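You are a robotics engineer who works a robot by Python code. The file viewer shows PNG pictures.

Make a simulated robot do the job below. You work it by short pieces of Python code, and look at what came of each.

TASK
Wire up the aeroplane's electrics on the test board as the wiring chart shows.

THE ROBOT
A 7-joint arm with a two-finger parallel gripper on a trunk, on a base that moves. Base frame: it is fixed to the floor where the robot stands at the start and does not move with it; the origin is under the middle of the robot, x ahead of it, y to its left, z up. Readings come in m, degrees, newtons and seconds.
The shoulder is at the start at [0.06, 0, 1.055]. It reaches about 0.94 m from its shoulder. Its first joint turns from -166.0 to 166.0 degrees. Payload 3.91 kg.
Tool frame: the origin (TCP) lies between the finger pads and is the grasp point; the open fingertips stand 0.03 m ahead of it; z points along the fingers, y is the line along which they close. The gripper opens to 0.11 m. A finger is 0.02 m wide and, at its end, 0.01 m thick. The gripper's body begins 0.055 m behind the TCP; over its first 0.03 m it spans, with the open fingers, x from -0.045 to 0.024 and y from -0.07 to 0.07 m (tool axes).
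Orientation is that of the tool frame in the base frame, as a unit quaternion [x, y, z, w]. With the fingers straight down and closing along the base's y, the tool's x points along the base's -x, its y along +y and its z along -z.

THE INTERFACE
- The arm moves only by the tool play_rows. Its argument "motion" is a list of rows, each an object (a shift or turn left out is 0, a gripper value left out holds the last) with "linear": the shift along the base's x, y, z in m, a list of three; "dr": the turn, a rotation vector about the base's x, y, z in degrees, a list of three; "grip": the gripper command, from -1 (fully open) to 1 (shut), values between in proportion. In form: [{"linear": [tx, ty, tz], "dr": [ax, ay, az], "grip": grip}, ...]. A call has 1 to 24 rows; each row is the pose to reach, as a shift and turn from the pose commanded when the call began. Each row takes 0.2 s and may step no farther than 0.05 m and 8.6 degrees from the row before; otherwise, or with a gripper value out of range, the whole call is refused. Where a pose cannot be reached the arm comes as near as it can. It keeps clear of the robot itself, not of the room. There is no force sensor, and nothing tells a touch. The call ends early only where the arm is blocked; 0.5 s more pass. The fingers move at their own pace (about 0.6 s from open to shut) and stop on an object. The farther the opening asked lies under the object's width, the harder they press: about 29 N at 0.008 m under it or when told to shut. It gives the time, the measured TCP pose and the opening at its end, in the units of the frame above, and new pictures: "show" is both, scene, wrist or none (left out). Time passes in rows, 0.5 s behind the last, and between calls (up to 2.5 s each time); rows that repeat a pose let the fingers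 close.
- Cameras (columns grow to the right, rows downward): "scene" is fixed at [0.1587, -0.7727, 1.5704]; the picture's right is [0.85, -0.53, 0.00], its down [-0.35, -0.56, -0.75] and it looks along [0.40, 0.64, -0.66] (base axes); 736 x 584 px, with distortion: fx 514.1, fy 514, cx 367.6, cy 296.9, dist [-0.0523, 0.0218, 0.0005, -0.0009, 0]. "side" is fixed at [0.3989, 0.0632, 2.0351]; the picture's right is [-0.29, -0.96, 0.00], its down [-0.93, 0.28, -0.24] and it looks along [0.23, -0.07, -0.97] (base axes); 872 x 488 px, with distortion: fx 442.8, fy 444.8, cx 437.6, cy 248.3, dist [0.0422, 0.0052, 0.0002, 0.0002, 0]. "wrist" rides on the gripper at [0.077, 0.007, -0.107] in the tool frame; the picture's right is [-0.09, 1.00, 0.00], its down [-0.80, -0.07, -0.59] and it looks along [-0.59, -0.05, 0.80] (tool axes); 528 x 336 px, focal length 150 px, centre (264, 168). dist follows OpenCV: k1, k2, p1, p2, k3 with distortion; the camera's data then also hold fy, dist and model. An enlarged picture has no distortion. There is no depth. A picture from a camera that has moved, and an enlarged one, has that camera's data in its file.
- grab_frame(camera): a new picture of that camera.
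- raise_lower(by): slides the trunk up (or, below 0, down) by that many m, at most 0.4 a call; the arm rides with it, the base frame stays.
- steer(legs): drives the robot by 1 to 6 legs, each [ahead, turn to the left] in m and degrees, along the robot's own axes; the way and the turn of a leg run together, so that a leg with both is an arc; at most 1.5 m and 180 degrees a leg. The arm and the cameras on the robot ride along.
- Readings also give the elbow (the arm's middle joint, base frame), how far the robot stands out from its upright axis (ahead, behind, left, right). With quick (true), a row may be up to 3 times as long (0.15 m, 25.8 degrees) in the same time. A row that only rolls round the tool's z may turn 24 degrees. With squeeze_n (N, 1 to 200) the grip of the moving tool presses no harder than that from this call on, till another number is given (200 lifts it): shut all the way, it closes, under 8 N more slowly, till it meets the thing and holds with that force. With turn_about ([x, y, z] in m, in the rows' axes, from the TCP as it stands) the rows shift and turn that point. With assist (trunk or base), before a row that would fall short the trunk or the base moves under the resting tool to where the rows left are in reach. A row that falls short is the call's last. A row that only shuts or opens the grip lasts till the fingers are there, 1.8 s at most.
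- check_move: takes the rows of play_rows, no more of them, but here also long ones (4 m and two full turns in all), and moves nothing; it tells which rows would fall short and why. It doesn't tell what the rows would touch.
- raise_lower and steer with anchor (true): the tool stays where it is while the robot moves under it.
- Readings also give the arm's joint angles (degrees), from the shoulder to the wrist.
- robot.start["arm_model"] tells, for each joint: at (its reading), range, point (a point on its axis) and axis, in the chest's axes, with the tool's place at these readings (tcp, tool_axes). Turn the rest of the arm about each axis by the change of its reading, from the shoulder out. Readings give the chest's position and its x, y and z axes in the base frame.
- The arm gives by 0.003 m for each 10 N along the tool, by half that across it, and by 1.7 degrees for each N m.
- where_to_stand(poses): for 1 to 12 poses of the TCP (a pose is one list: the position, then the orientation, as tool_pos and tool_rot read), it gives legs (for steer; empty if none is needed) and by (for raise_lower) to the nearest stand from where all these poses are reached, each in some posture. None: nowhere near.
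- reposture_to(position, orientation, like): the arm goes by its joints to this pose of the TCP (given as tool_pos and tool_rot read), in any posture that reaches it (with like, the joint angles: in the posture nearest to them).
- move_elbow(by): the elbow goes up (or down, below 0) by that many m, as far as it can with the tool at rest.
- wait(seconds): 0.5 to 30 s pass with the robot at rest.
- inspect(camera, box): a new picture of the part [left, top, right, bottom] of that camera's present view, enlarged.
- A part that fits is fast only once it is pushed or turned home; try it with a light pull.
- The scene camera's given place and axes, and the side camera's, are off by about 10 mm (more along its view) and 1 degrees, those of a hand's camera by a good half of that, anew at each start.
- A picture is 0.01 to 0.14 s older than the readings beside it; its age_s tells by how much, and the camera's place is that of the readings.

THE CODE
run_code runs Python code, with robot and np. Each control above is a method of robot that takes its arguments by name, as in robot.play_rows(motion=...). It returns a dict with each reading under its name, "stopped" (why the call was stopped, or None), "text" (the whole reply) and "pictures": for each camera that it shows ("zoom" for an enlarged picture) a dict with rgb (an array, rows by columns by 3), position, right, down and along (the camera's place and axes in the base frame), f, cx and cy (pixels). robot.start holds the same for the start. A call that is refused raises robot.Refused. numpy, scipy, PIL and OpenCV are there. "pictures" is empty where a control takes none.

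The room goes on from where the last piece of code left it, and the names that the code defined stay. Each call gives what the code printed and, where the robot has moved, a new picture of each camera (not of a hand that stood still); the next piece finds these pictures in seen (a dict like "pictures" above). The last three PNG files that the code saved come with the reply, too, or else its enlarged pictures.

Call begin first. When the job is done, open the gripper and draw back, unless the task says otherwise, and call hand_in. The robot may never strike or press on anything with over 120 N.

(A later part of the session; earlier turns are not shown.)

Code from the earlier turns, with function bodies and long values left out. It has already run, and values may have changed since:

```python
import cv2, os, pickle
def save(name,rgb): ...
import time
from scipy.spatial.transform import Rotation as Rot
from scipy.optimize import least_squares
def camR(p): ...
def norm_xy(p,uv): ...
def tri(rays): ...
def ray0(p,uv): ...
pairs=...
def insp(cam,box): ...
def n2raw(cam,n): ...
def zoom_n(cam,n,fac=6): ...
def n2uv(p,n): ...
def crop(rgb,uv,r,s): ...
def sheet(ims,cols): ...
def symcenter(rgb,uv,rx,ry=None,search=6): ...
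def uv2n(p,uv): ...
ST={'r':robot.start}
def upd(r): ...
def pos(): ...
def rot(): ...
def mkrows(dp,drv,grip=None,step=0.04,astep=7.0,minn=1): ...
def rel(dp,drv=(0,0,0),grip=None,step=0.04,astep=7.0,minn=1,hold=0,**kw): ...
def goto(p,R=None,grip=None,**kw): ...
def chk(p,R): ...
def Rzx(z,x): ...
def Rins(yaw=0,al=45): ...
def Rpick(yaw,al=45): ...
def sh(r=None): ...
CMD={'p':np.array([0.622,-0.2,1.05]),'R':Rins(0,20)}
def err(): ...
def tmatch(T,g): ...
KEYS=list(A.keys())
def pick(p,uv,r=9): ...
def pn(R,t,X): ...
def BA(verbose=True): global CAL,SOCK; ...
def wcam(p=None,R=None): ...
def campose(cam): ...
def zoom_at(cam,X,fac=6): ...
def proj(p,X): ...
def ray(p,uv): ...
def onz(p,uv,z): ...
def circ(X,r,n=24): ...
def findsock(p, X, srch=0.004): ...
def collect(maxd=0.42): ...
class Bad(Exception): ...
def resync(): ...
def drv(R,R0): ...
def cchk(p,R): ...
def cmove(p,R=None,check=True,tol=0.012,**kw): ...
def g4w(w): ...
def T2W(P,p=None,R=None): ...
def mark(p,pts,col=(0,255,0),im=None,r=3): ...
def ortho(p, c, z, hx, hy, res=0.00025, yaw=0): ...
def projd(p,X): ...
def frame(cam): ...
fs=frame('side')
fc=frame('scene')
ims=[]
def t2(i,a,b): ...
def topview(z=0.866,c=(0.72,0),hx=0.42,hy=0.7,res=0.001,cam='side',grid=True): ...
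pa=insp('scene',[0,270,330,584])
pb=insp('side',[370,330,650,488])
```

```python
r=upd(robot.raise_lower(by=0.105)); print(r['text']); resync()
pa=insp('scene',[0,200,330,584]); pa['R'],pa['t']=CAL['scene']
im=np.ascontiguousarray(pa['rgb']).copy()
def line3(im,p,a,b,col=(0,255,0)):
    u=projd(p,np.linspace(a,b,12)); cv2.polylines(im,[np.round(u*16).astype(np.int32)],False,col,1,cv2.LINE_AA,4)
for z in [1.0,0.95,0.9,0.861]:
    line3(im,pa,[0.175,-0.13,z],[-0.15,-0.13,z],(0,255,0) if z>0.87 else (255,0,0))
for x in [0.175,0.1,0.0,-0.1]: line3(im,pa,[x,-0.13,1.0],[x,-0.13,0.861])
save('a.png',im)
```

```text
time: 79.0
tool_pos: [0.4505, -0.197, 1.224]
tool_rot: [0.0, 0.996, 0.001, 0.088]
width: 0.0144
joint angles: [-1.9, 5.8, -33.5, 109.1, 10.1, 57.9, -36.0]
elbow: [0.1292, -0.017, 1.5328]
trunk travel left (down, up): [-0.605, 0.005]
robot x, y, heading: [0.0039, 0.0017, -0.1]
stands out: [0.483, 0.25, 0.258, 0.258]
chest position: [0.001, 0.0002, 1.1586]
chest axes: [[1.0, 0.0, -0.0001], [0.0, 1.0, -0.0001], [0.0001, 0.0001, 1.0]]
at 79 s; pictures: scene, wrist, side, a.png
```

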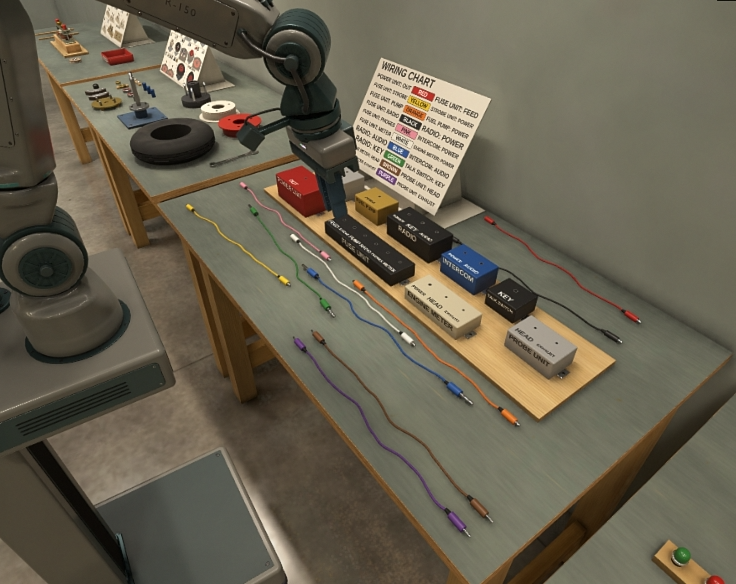

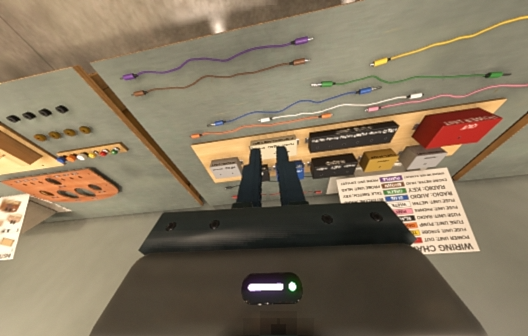

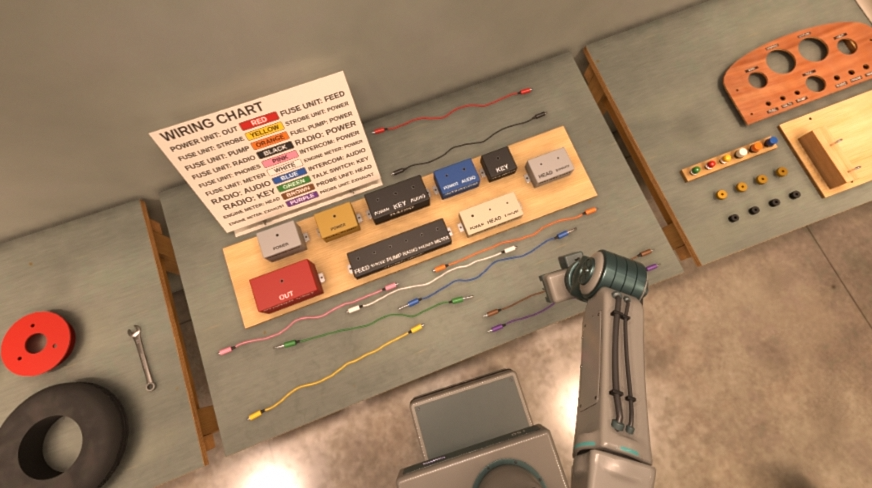

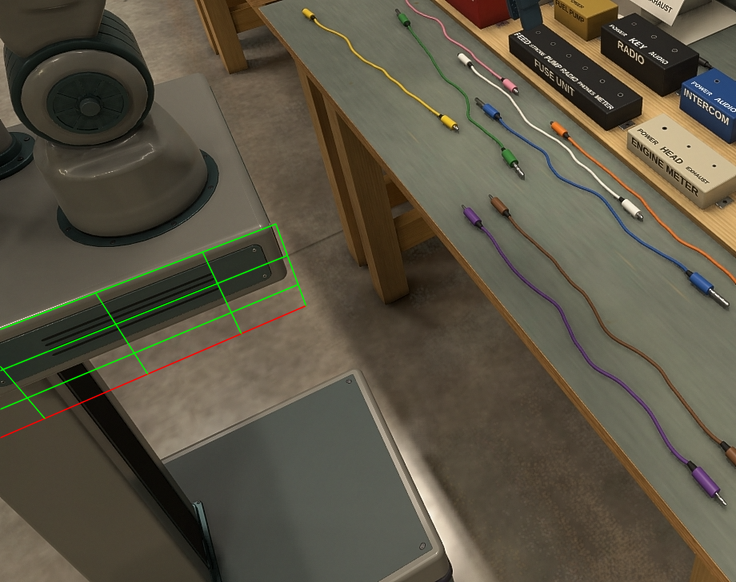

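```python
def hline(uv):
    o,d=ray(pa,uv); return o[:2],d[:2]
for x in [-0.1,-0.08,-0.06,-0.04,-0.02,0.0,0.02]:
    out=[]
    for uv in [(88,362),(205,500),(50,378),(185,560)]:
        o,d=hline(uv); out.append(round(o[1]+d[1]*(x-o[0])/d[0],3))
    print(x,out)
# table front edge
for uv in [(163,205),(470,580)]: print(onz(fc,uv,0.861))
cmove([0.45,-0.2,1.2],Rins(0,-12),hold=2)
p=insp('wrist',[130,0,400,170]); save('a.png',p['rgb'])
```

```text
-0.1 [np.float64(0.082), np.float64(0.164), np.float64(-0.054), np.float64(-0.081)]
-0.08 [np.float64(0.013), np.float64(0.088), np.float64(-0.112), np.float64(-0.137)]
-0.06 [np.float64(-0.057), np.float64(0.012), np.float64(-0.171), np.float64(-0.193)]
-0.04 [np.float64(-0.126), np.float64(-0.064), np.float64(-0.229), np.float64(-0.25)]
-0.02 [np.float64(-0.196), np.float64(-0.14), np.float64(-0.288), np.float64(-0.306)]
0.0 [np.float64(-0.265), np.float64(-0.216), np.float64(-0.346), np.float64(-0.362)]
0.02 [np.float64(-0.335), np.float64(-0.292), np.float64(-0.405), np.float64(-0.419)]
[0.3215 0.595  0.861 ]
[ 0.4048 -0.6203  0.861 ]
at 80 s; pictures: scene, wrist, side, a.png
```

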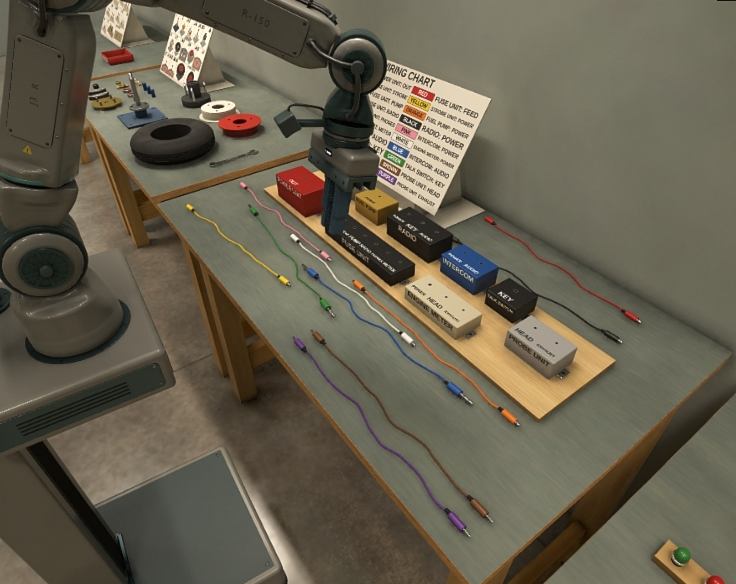

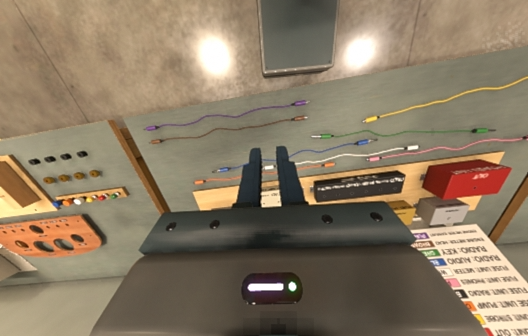

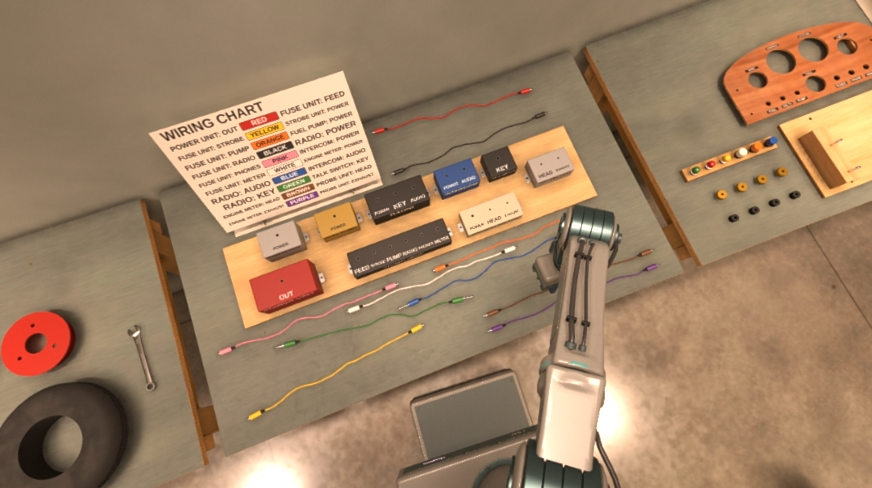

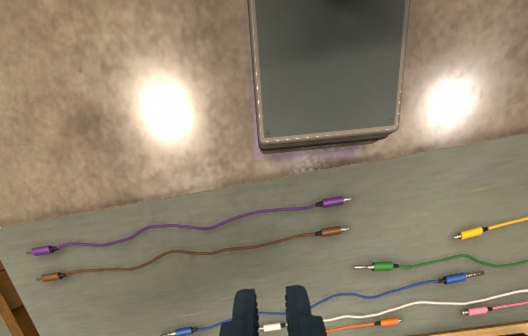

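```python
from scipy.optimize import minimize
ZT=0.8607
DIM={'power':dict(r=0.0065,L=0.030,pr=0.00275,pl=0.008),'audio':dict(r=0.007,L=0.030,pr=0.003175,pl=0.030),'probe':dict(r=0.0065,L=0.030,pr=0.00175,pl=0.013)}
KIND=dict(red='power',yellow='power',orange='power',black='power',pink='power',white='power',blue='audio',green='audio',brown='probe',purple='probe')
def unit(v): v=np.asarray(v,float); return v/np.linalg.norm(v)
def outline(F,a,D,C):
    """segments: list of (points Nx3, outward directions Nx3, weight). F face centre, a axis toward the tip, C camera centre"""
    v=C-F; w=v-a*(v@a); dist=np.linalg.norm(w); w=w/dist; u=np.cross(a,w); segs=[]
    for r,s0,s1,n,wt in [(D['r'],-D['L']+0.0015,-D['L']/2,10,1),(D['r'],-D['L']/2,-0.0015,12,1.3),(D['pr'],0.0008,D['pl']-D['pr'],12,0.8)]:
        c=min(r/dist,0.9)
        for sg in(-1,1):
            nn=c*w+sg*np.sqrt(1-c*c)*u; s=np.linspace(s0,s1,n)
            segs.append((F+s[:,None]*a+r*nn,np.tile(nn,(n,1)),wt))
    T=F+a*(D['pl']-D['pr']); vv=unit(C-T); e=unit(a-vv*(a@vv)); th=np.linspace(-1.0,1.0,7)[:,None]
    nn=np.cos(th)*e+np.sin(th)*u; segs.append((T+D['pr']*nn,nn,0.6))
    for s0,sg in [(0,1),(-D['L'],-1)]:
        P=F+a*s0; vv=unit(C-P); e=unit(sg*a-vv*(sg*a@vv)); side=-1 if (vv@a)*sg>0 else 1
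        for q in(-1,1):
            th=q*np.linspace(0.62,1.05,5)[:,None]; rad=side*np.cos(th)*w+np.sin(th)*u
            segs.append((P+(D['r']-0.0003)*rad-sg*a*0.0002,np.tile(e,(5,1)),0.45))
    return segs
def handboxes(w):
    B=[([-0.024,-0.062,-0.14],[0.024,0.062,-0.055]),([-0.046,-0.02,-0.12],[-0.02,0.02,-0.07]),([-0.045,-0.045,-0.25],[0.045,0.045,-0.11])]
    for s in(-1,1):
        for (z0,z1,t) in [(0.008,0.03,0.0105),(-0.055,0.008,0.019)]:
            y=sorted([s*(w/2+0.0012),s*(w/2+t)]); B.append(([-0.0105,y[0],z0],[0.0105,y[1],z1]))
    return B
def hidden(p,X):
    Rm=p['tR'].inv(); o=Rm.apply(X-p['tp']); d=Rm.apply(p['t']-X); d=np.where(abs(d)<1e-9,1e-9,d); h=np.zeros(len(X),bool)
    for lo,hi in handboxes(p['w']):
        t0=(np.array(lo)-o)/d;t1=(np.array(hi)-o)/d; tn=np.minimum(t0,t1).max(1);tf=np.maximum(t0,t1).min(1)
        h|=(tn<tf)&(tf>0)&(tn<1)
    return h
def shot(cam,X,fac=6):
    p=zoom_at(cam,X,fac); p['tp']=pos();p['tR']=rot();p['w']=ST['r']['width']; p['sm']={}; return p
def smooth(p,s):
    s=round(max(s,0.7),1)
    if s not in p['sm']: p['sm'][s]=cv2.GaussianBlur(np.sqrt(np.asarray(p['rgb'],np.float32)*255+300),(0,0),s)
    return p['sm'][s]
def bil(im,uv):
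    x=np.clip(uv[:,0],0,im.shape[1]-1.001);y=np.clip(uv[:,1],0,im.shape[0]-1.001);i=x.astype(int);j=y.astype(int);a=(x-i)[:,None];b=(y-j)[:,None]
    return im[j,i]*(1-a)*(1-b)+im[j,i+1]*a*(1-b)+im[j+1,i]*(1-a)*b+im[j+1,i+1]*a*b
def prep(p,F,a,D,zmin=None):
    p['Rm']=p['R'].as_matrix(); segs=outline(F,a,D,p['t']); p['vis']=[]
    for P,N,wt in segs:
        m=~hidden(p,P); uv=proj(p,P); H,W=p['rgb'].shape[:2]; m&=(uv[:,0]>3)&(uv[:,0]<W-3)&(uv[:,1]>3)&(uv[:,1]<H-3)
        if zmin is not None: m&=P[:,2]>zmin
        # hidden by the plug's own body
        d=p['t']-P; d/=np.linalg.norm(d,axis=1)[:,None]
        for t in np.arange(0.001,0.03,0.0015):
            Q=P+t*d-F; s=Q@a; m&=~((s<-0.0003)&(s>-D['L'])&(np.linalg.norm(Q-s[:,None]*a,axis=1)<D['r']-0.0005))
        p['vis'].append(m)
def escore(p,F,a,D,sc):
    segs=outline(F,a,D,p['t']); ppm=p['f']/np.linalg.norm(F-p['t']); im=smooth(p,sc*ppm); e=max(sc,0.8/ppm)
    P=np.concatenate([s[0] for s in segs]);N=np.concatenate([s[1] for s in segs])
    Y=(np.concatenate([P+e*N,P-e*N])-p['t'])@p['Rm']; uv=Y[:,:2]/Y[:,2:]*p['f']+[p['cx'],p['cy']]
    g=bil(im,uv); g=g[:len(P)]-g[len(P):]; lum=g.mean(1,keepdims=True); g=0.6*lum+1.5*(g-lum)
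    tot=0;i=0
    for (Q,_,wt),m in zip(segs,p['vis']):
        n=len(Q)
        if m.sum()>=3:
            gg=g[i:i+n][m]; tot+=wt*m.mean()*np.log1p((0.5*np.linalg.norm(gg.mean(0))+0.5*np.linalg.norm(gg,axis=1).mean())/15)
        i+=n
    return tot
def fit(pics,model,x0,sig,D,scales=(0.0012,0.0006,0.0003,0.00015),nstart=60,zmin=None,pw=0.05):
    x0=np.array(x0,float);sig=np.array(sig,float);z=np.zeros(len(x0));rng=np.random.default_rng(0)
    def f(z,sc):
        F,a,DD=(model(x0+z*sig)+(D,))[:3]
        return -sum(escore(p,F,a,DD,sc) for p in pics)+pw*z@z
    for i,sc in enumerate(scales):
        for p in pics: prep(p,*model(x0+z*sig)[:2],D,zmin)
        st=[z]
        if i==0 and nstart: st=sorted([z]+list(rng.normal(size=(nstart,len(z)))*0.8),key=lambda q:f(q,sc))[:3]
        rs=[minimize(f,q,args=(sc,),method='Nelder-Mead',options=dict(xatol=0.01,fatol=0.002,maxfev=500,initial_simplex=np.vstack([q,q+np.eye(len(z))*0.4*(sc/scales[0])**0.7]))) for q in st]
        b=min(rs,key=lambda r:r.fun); z=b.x
    return x0+z*sig,-b.fun
def overlay(p,F,a,D,half=0.026,px=400,extra=(),c=None):
    c=F+a*(D['pl']-D['L'])/2 if c is None else c; ppm=p['f']/np.linalg.norm(F-p['t']); u0=proj(p,c); r=(half+(0.008 if D['pl']>0.02 else 0))*ppm; s=px/2/r
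    im=crop(p['rgb'],u0,r,s); im=cv2.resize(im,(px,px)) if im.shape[0]!=px else im
    im=(255*(im/255.)**0.7).astype(np.uint8); prep(p,F,a,D)
    for (P,N,wt),m in zip(outline(F,a,D,p['t']),p['vis']):
        for uv in ((proj(p,P)-u0+r)*s)[m]: cv2.circle(im,tuple(np.round(uv*16).astype(int).tolist()),16,(0,255,255),-1,cv2.LINE_AA,4)
    for P in extra:
        for uv in (proj(p,np.atleast_2d(P))-u0+r)*s: cv2.circle(im,tuple(np.round(uv*16).astype(int).tolist()),16,(255,0,255),-1,cv2.LINE_AA,4)
    return im
def hdir(yaw,pitch=0): y=np.radians(yaw);q=np.radians(pitch); return np.array([np.cos(y)*np.cos(q),np.sin(y)*np.cos(q),np.sin(q)])
out=[]
t=time.time()
for kind,x0 in [('power',[0.6314,-0.4685,0.867,-88]),('audio',[0.5913,-0.3722,0.8675,-85]),('probe',[0.4392,-0.5645,0.867,-88])]:
    D=DIM[kind]; pics=[shot(c,x0[:3]) for c in ['scene','side']]
    mdl=lambda x:(x[:3],hdir(x[3]),dict(r=x[4],L=x[5],pr=x[6],pl=x[7]))
    x,sc=fit(pics,mdl,x0+[D['r'],D['L'],D['pr'],D['pl']],[.002,.002,.002,4,.0005,.001,.0003,.001],D,scales=(0.0006,0.0003,0.00015,0.00015))
    print(kind,x[:4],x[4:]*1000,sc); F,a,DD=mdl(x); out+=[overlay(p,F,a,DD) for p in pics]
print(time.time()-t); save('a.png',sheet(out[0::2]+out[1::2],3))
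```

```text
power [  0.632   -0.4677   0.8666 -87.3806] [ 5.8559 28.3319  2.2151  7.9064] 11.543647915436038
audio [  0.5914  -0.3715   0.8678 -84.01  ] [ 6.8393 28.3736  2.3663 30.2754] 9.040827924879117
probe [  0.4395  -0.5636   0.8672 -85.5645] [ 5.8508 28.2831  0.7491 12.9258] 18.22979139986329
32.98805069923401
at 80 s; pictures: a.png
```

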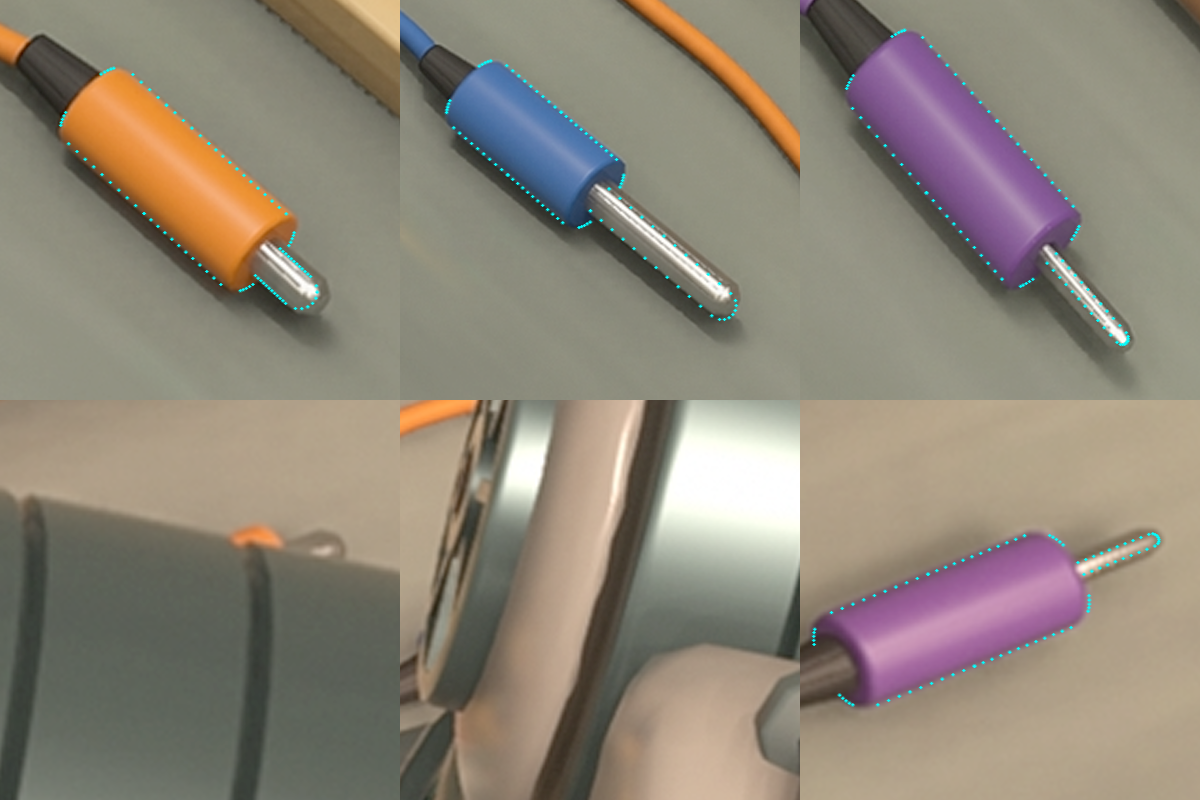

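```python
DIM={'power':dict(r=0.0059,L=0.0282,pr=0.00275,pl=0.0095),'audio':dict(r=0.0069,L=0.0282,pr=0.003175,pl=0.030),'probe':dict(r=0.0059,L=0.0282,pr=0.00175,pl=0.014)}
_outline0=outline
def outline(F,a,D,C):
    s=_outline0(F,a,D,C)
    return [(P,N,w*(0.25 if i in(4,5,6) else 1)) for i,(P,N,w) in enumerate(s)]
PL={}
def locate(col,xy,yaw,cams=('scene','side'),sig=(.003,.003,6),px=300,name=None):
    D=DIM[KIND[col]]; z=ZT+D['r']+0.0001; pics=[shot(c,[xy[0],xy[1],z],6 if c!='wrist' else 3) for c in cams]
    mdl=lambda x:(np.array([x[0],x[1],z]),hdir(x[2]))
    x,sc=fit(pics,mdl,[xy[0],xy[1],yaw],sig,D,scales=(0.0012,0.0005,0.0002),nstart=80)
    F,a=mdl(x); print(col,F,round(x[2],1),round(sc,1)); PL[name or col]=(F,x[2])
    return F,x[2],[overlay(p,F,a,D,px=px) for p in pics]
cmove([0.40,-0.15,1.25],Rins(0,5),hold=2)
o=locate('black',(0.946,-0.431),-86,name='blackR')[2]+locate('red',(1.032,0.053),89,name='redL')[2]
save('a.png',sheet(o,4))
r=upd(robot.steer(legs=[[0.32,0]])); print(r['text']); resync()
```

```text
black [ 0.9452 -0.4338  0.8667] -83.8 13.5
red [1.0307 0.0525 0.8667] 89.5 18.9
time: 83.8
tool_pos: [0.7134, -0.1542, 1.2511]
tool_rot: [-0.001, 0.999, 0.001, 0.042]
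width: 0.0144
joint angles: [-7.7, -4.1, -31.3, 113.8, -0.1, 65.3, -23.8]
elbow: [0.3842, -0.0171, 1.5409]
trunk travel left (down, up): [-0.604, 0.006]
robot x, y, heading: [0.3178, -0.0012, -0.2]
stands out: [0.439, 0.25, 0.258, 0.258]
chest position: [0.3154, 0.0006, 1.1589]
chest axes: [[1.0, -0.0033, 0.0006], [0.0033, 1.0, -0.0001], [-0.0006, 0.0001, 1.0]]
at 84 s; pictures: scene, wrist, side, a.png
```

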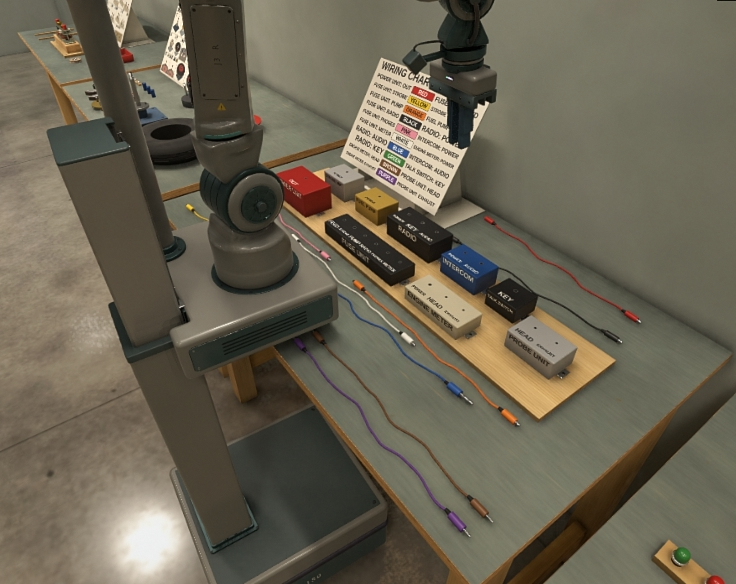

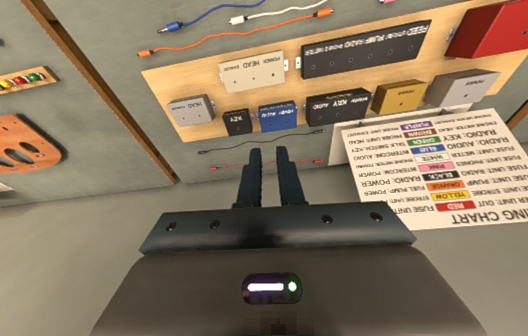

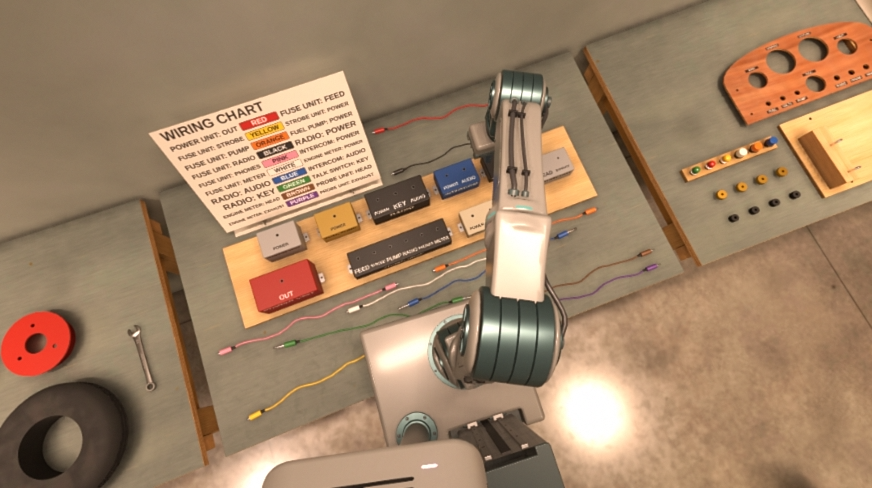

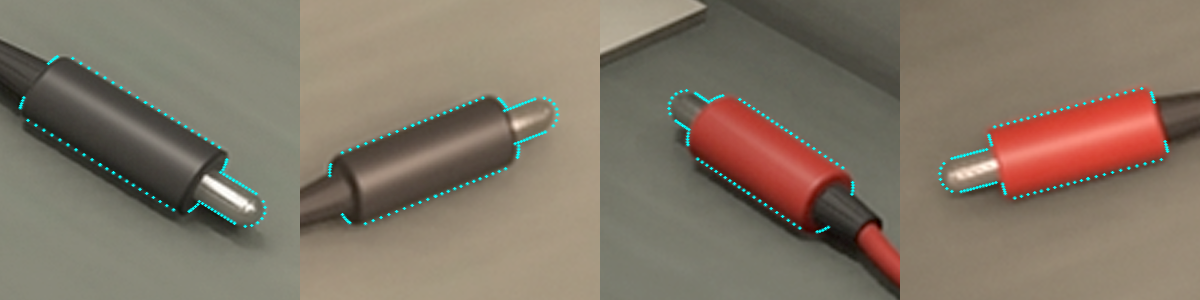

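```python
USED=set()
def localize(maxd=0.4,keys=None,srch=0.004,mins=0.2,verbose=True):
    cp=wcam(); pics=[]; ob={}
    for k in (keys or KEYS):
        if k in USED: continue
        Y=cp[0].inv().apply(SOCK[k]-cp[1])
        if Y[2]<0.03 or np.linalg.norm(Y)>maxd or (cp[1]-SOCK[k])[2]/np.linalg.norm(Y)<mins: continue
        u,w=n2raw('wrist',Y[:2]/Y[2])
        if not(15<u<513 and 10<w<195): continue
        p=None
        for q in pics:
            uv=proj(q,circ(SOCK[k],0.011))
            if uv.min()>0 and uv[:,0].max()<528 and uv[:,1].max()<336: p=q
        if p is None: p=zoom_at('wrist',SOCK[k],4); pics.append(p)
        Xn,c,con,im=findsock(p,SOCK[k],srch)
        if c<0.09 and con>25 and np.linalg.norm(Xn-SOCK[k])<srch*1.4: ob[k]=pn(p['R'],p['t'],Xn)
    if not ob: return None
    def res(d):
        return np.r_[((pn(*wcam(pos()+d[3:],Rot.from_rotvec(d[:3])*rot()),np.array([SOCK[k] for k in ob]))-np.array(list(ob.values())))*900/0.4).ravel(),d[:3]/.003,d[3:]/.002]
    s=least_squares(res,np.zeros(6),x_scale=.001,loss='soft_l1',f_scale=1.5)
    if verbose: print('loc',len(ob),'true-reading mm',(s.x[3:]*1000).round(1),'deg',np.degrees(s.x[:3]).round(2),'res',abs(s.fun[:-6]).max().round(1))
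    return s.x
HIST=[]
def note_err(): HIST.append(np.r_[pos()-CMD['p'],(rot()*CMD['R'].inv()).as_rotvec()])
def trim(n=3):
    e=np.mean(HIST[-n:],0); CMD['p']=CMD['p']+e[:3]; CMD['R']=Rot.from_rotvec(e[3:])*CMD['R']
    for i in range(len(HIST)): HIST[i]=HIST[i]-e
    return (e[:3]*1000).round(1)
def grasp_pose(F,yaw,al=45,back=0.020,clear=0.0007,zt=None):
    a=np.radians(al); h=hdir(yaw); zt=ZT if zt is None else zt
    P=np.array(F)-h*(back+0.03*np.cos(a)-0.01*np.sin(a)); P[2]=zt+clear+0.03*np.sin(a)+0.01*np.cos(a)
    return P,Rpick(yaw,al)
cmove([0.85,-0.2,1.12],Rins(0,0),hold=4); note_err(); localize()
F,yaw=PL['blackR']; P,R=grasp_pose(F,yaw)
cmove([0.88,-0.3,1.10],Rpick(yaw,80),grip=g4w(0.032),hold=4); note_err(); localize()
cmove(P+[0,0,0.09],R,hold=4); note_err(); print(trim(1)); sh()
cmove(P+[0,0,0.04],R,hold=4); note_err(); print(err()); sh()
F2,y2,o=locate('black',F,yaw,cams=['wrist'],name='tmp',px=400); print((F2-F)*1000)
save('a.png',sheet(o+[shot('scene',P,4)['rgb']],2))
```

```text
loc 7 true-reading mm [-0.2 -0.4 -0.7] deg [-0.15  0.01  0.01] res 0.4
loc 3 true-reading mm [-1.5 -1.3  0.2] deg [-0.    0.05  0.03] res 0.2
[ 6.   2.2 -1.4]
91.7 [0.9475, -0.3977, 0.9783] [0.687, -0.618, 0.286, 0.254] 0.0323 [2.9, 61.5, -36.3, 79.7, -21.5, 25.7, -94.7] [0.317, -0.0007, 1.1596] [0.3179, -0.0012, -0.2]
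(array([-4.2, -0.9,  1.6]), array([ 0.05, -0.25, -0.03]))
92.9 [0.9373, -0.4008, 0.9313] [0.687, -0.618, 0.286, 0.254] 0.0323 [2.8, 66.4, -37.1, 80.1, -21.7, 21.6, -91.2] [0.317, -0.0006, 1.1596] [0.3179, -0.0012, -0.2]
black [ 0.9465 -0.4335  0.8667] -83.7 5.3
[1.3089 0.368  0.    ]
at 93 s; pictures: scene, wrist, side, a.png
```

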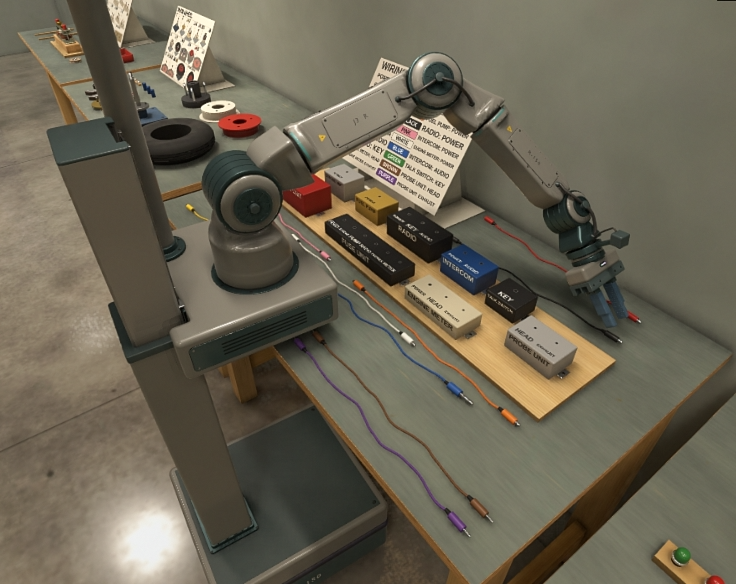

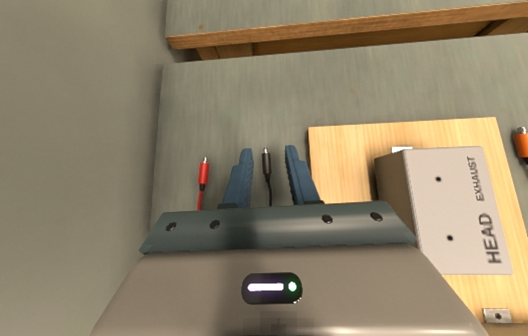

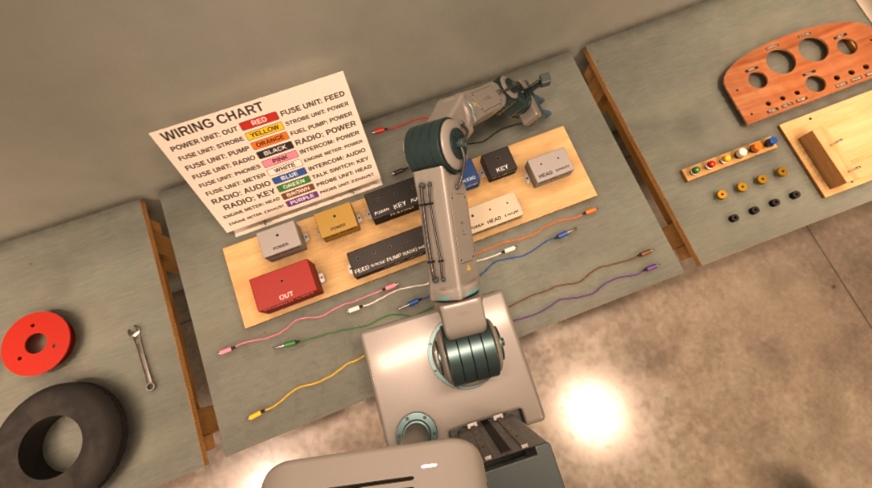

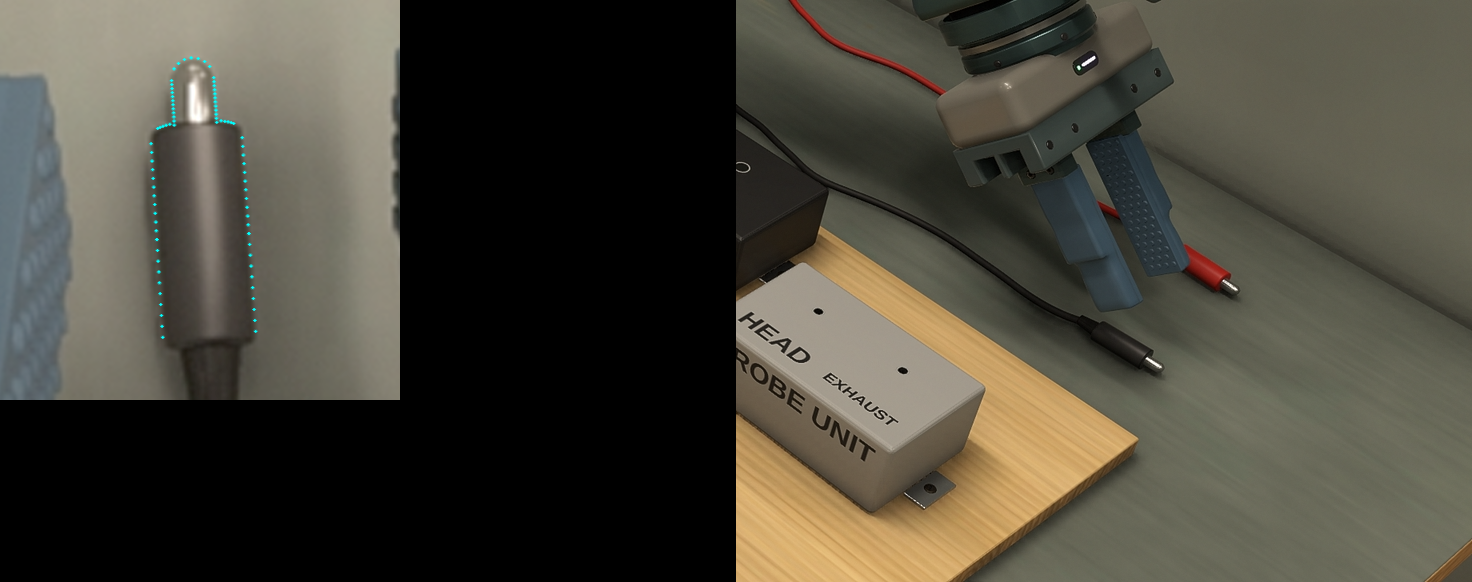

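```python
def descend(P,R,hs=(0.025,0.015,0.008,0.004)):
    for i,h in enumerate(hs):
        cmove(P+[0,0,h],R,hold=3,minn=2); note_err(); e=trim(min(i+1,3))
    cmove(P,R,hold=3,minn=2); return err()
def grip(w=None,g=None,n=1,**kw):
    g=g4w(w) if g is None else g
    r=upd(robot.play_rows(motion=[{'grip':float(g)}]*n,**kw)); return r['width']
print(descend(P,R))
F2,y2,o=locate('black',F,yaw,cams=['wrist'],name='tmp',px=400); print((F2-F)*1000, 'in tool',rot().inv().apply(F2-pos()))
print(grip(w=0.018)); print(grip(g=1,n=3,squeeze_n=200)); print(err())
p=shot('scene',P,6); q=shot('wrist',F,3)
save('a.png',sheet([p['rgb'],q['rgb']],2))
```

```text
(array([ 0.9,  0.8, -0.3]), array([ 0.23, -0.13, -0.17]))
black [ 0.9467 -0.4317  0.8667] -88.3 4.1
[1.5558 2.0835 0.    ] in tool [ 0.0074 -0.0008  0.0393]
0.0183
0.0106
(array([ 1.1,  0.8, -0.4]), array([ 0.15, -0.05, -0.2 ]))
at 100 s; pictures: scene, wrist, side, a.png
```

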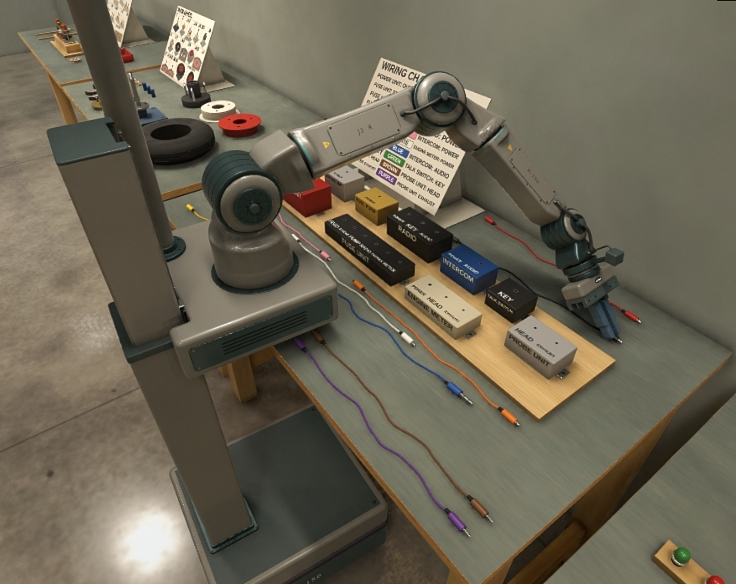

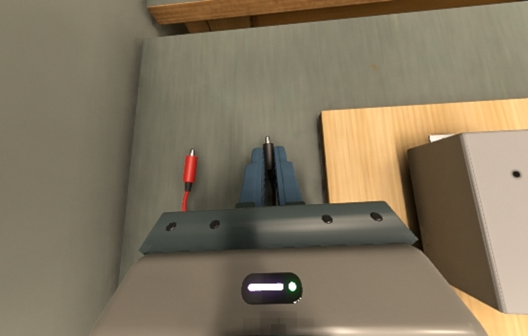

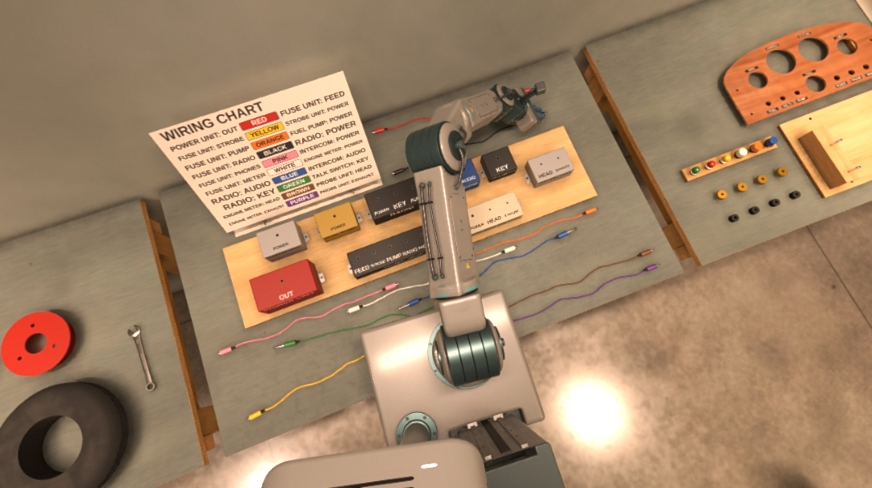

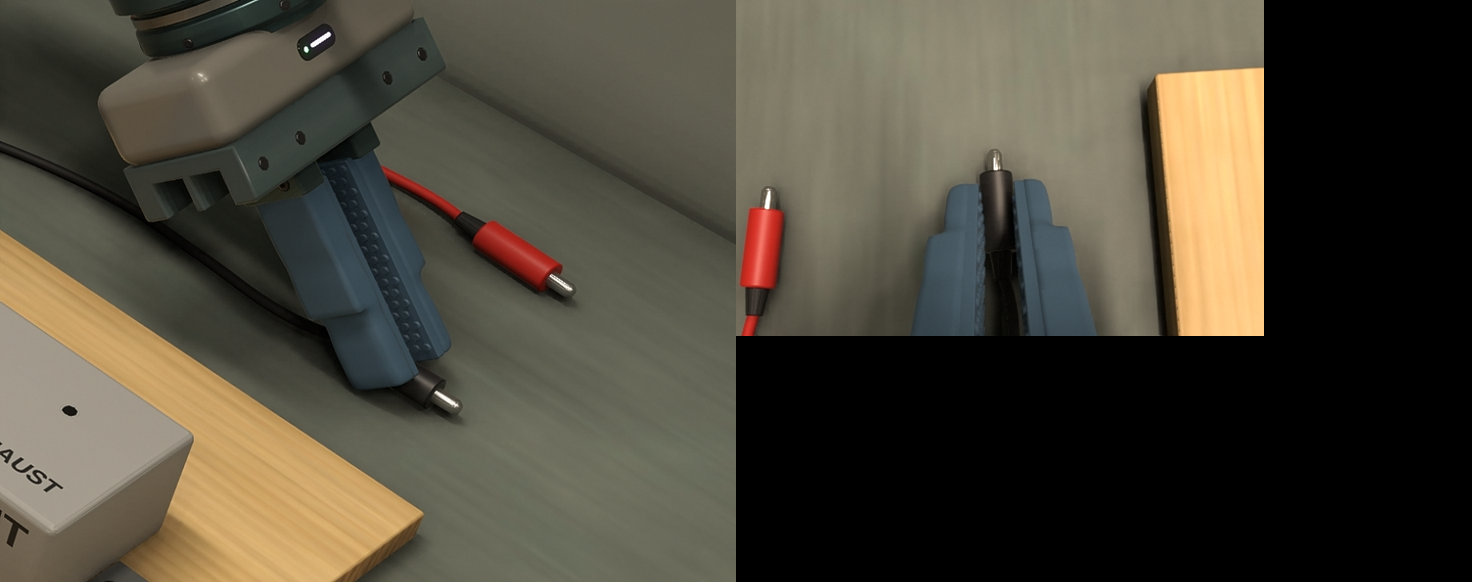

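```python
cmove(CMD['p']+[0,0,0.04],step=0.02)
cmove([0.94,-0.36,1.05],step=0.025,hold=3)
save('a.png',insp('scene',[400,140,700,380])['rgb'])
cmove([0.92,-0.25,1.18],Rpick(-70,35),step=0.025,hold=3); sh()
save('b.png',insp('scene',[380,40,736,340])['rgb'])
```

```text
105.1 [0.9203, -0.2488, 1.1778] [0.726, -0.51, 0.379, 0.265] 0.0106 [-30.2, 37.5, -56.2, 103.4, -36.4, 25.1, -91.1] [0.3181, 0.001, 1.1599] [0.3179, -0.0012, -0.2]
at 105 s; pictures: scene, wrist, side, a.png, b.png
```

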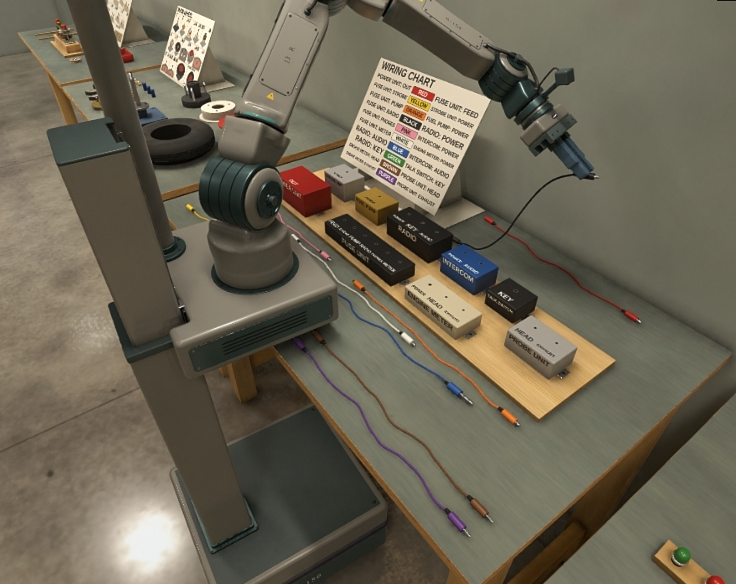

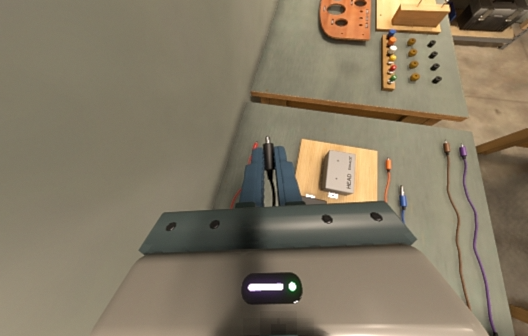

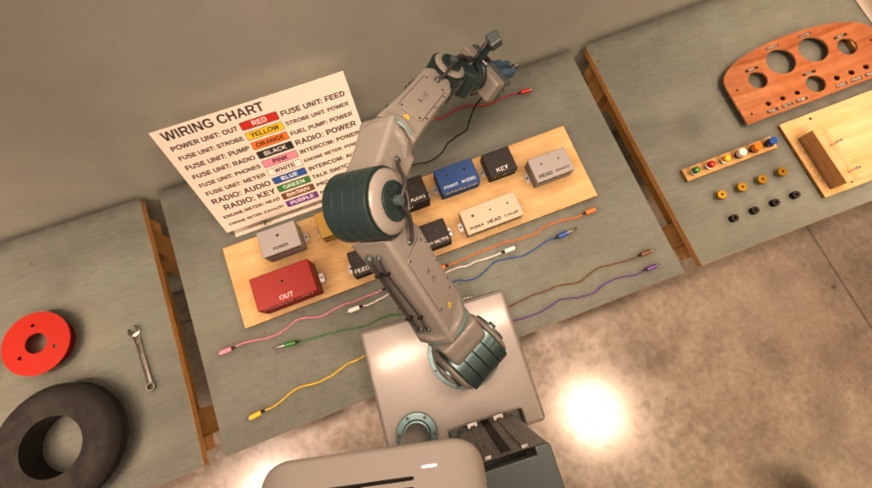

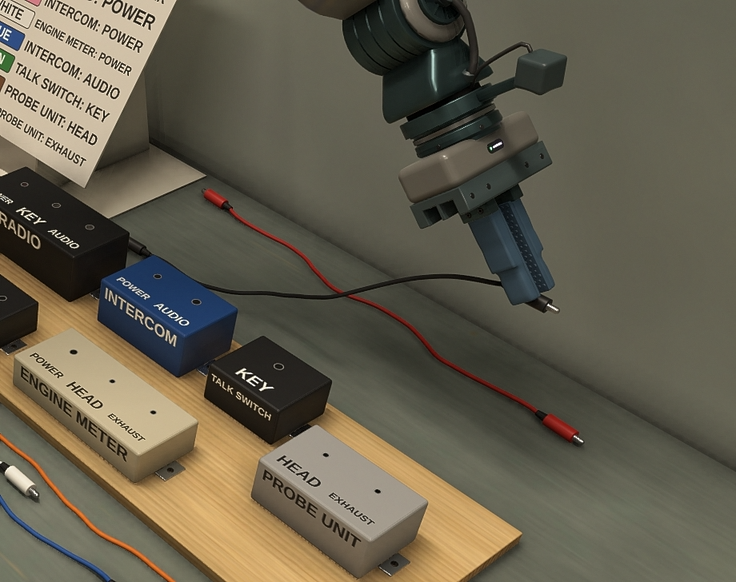

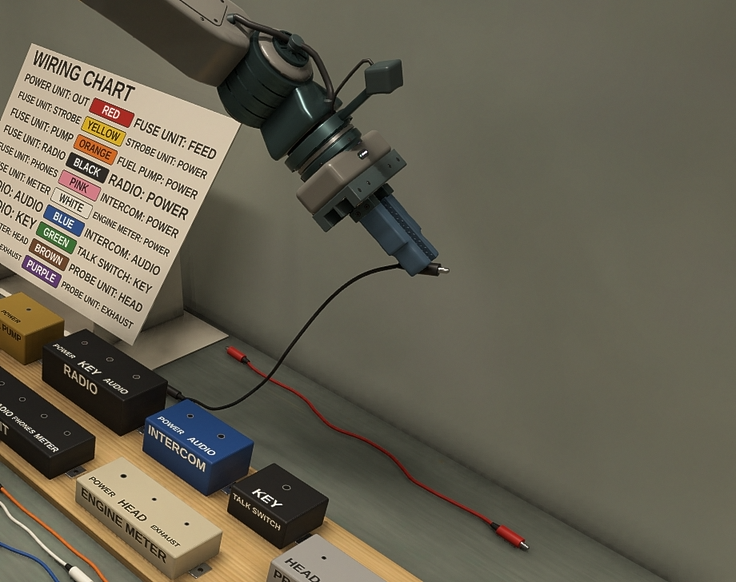

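```python
cmove([0.92,-0.19,1.28],Rpick(-70,30),step=0.02,hold=2)
cmove([0.92,-0.19,1.42],Rpick(-70,25),step=0.02,hold=5); sh(); print(ST['r']['elbow'])
```

```text
109.6 [0.92, -0.19, 1.4205] [0.692, -0.482, 0.441, 0.307] 0.0106 [-43.5, 22.9, -62.8, 84.5, -41.7, 52.0, -103.8] [0.3181, 0.0009, 1.1603] [0.3179, -0.0012, -0.2]
[0.5187, 0.0874, 1.504]
at 110 s; pictures: scene, wrist, side
```

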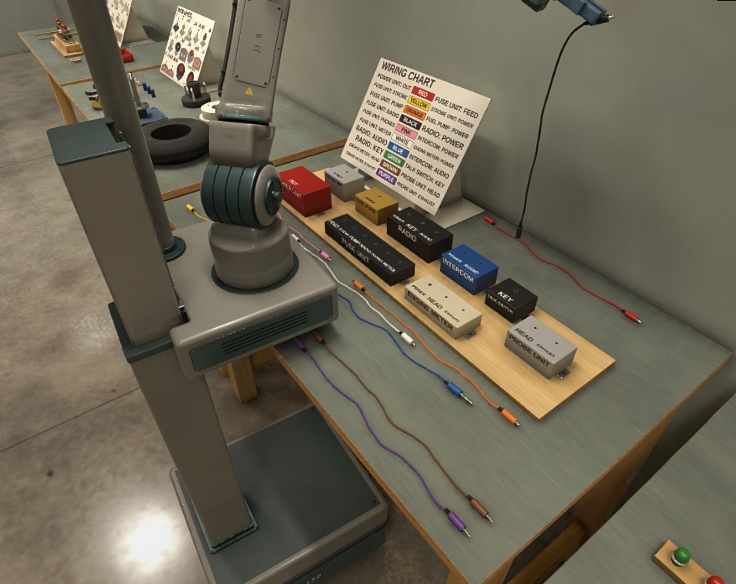

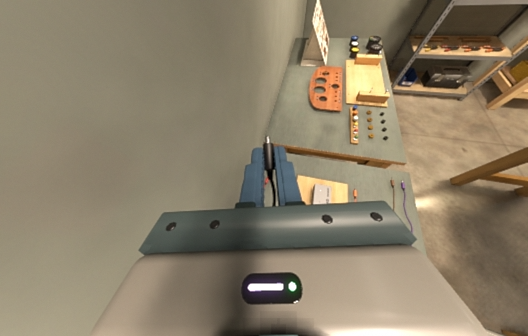

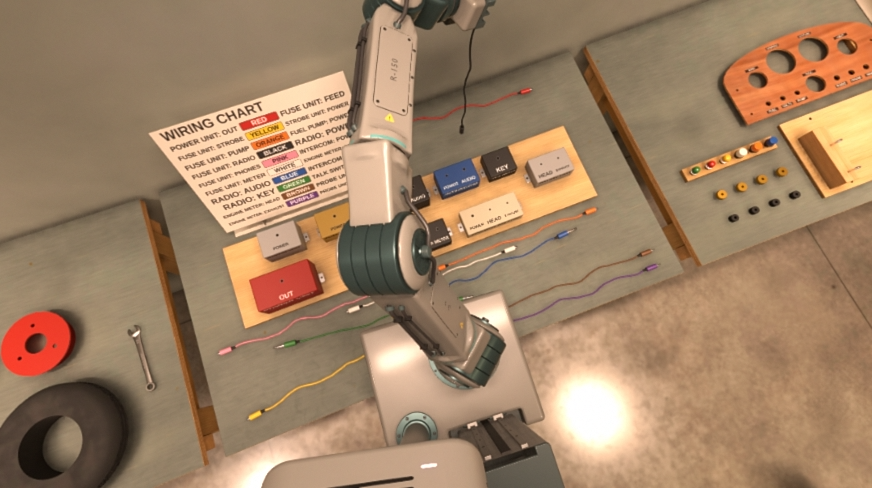

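```python
def tr(a,b): return tri([ray(fc,a),ray(fs,b)])
X,e=tr((518,238),(462,134)); print(X,e,X-pos())
if X[2]>0.955:
    r=upd(robot.steer(legs=[[-0.32,0]])); upd(robot.wait(seconds=2)); resync(); sh()
```

```text
[ 0.9052 -0.1655  0.9695] [0.0023521731247681805, 0.002352173124768252] [-0.0148  0.0245 -0.451 ]
114.3 [0.5866, -0.1935, 1.4201] [0.691, -0.483, 0.441, 0.307] 0.0106 [-43.5, 22.9, -62.8, 84.5, -41.7, 52.0, -103.8] [-0.0162, 0.0007, 1.1596] [-0.0134, 0.0037, -0.3]
at 114 s; pictures: scene, wrist, side
```

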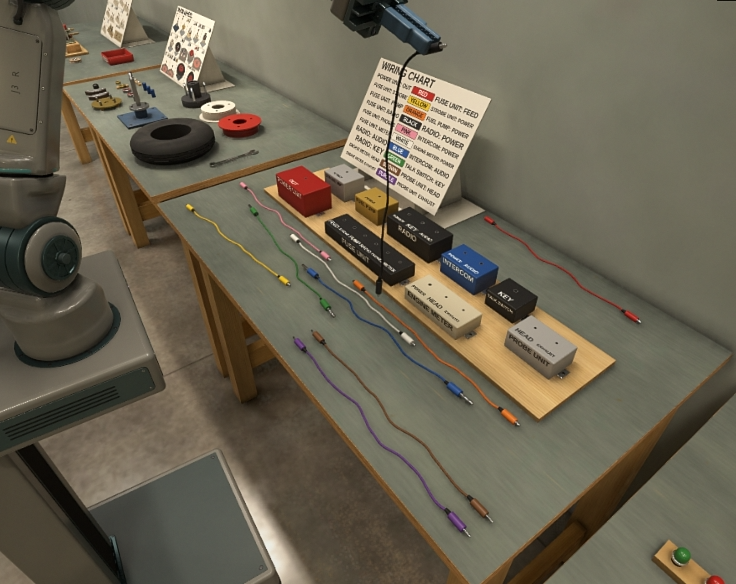

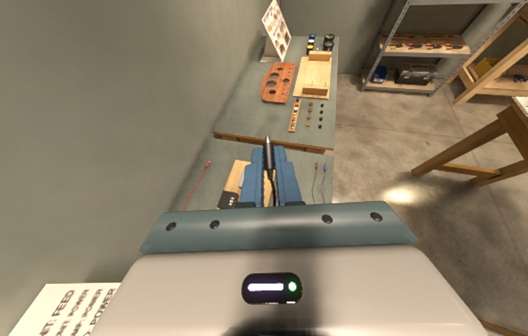

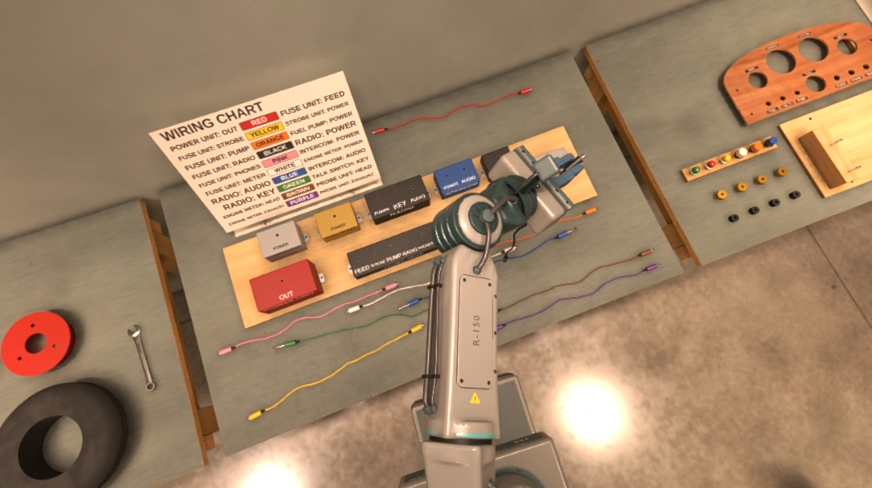

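```python
cmove([0.515,-0.135,1.36],Rpick(-84,28),step=0.012,hold=6); upd(robot.wait(seconds=3))
cmove([0.513,-0.135,1.322],step=0.01,hold=4)
save('a.png',insp('scene',[260,240,460,400])['rgb'])
for d,h,al in [(0.05,0.437,30),(0.12,0.40,32),(0.24,0.315,36)]:
    cmove([0.51+0.06*d,-0.105-d,ZT+h],Rpick(-85,al),step=0.015)
sh()
```

```text
129.3 [0.5228, -0.3438, 1.175] [0.658, -0.601, 0.335, 0.305] 0.0106 [-18.5, 36.8, -54.3, 102.7, -36.1, 29.4, -89.4] [-0.0164, 0.0005, 1.1593] [-0.0134, 0.0036, -0.3]
at 129 s; pictures: scene, wrist, side, a.png
```

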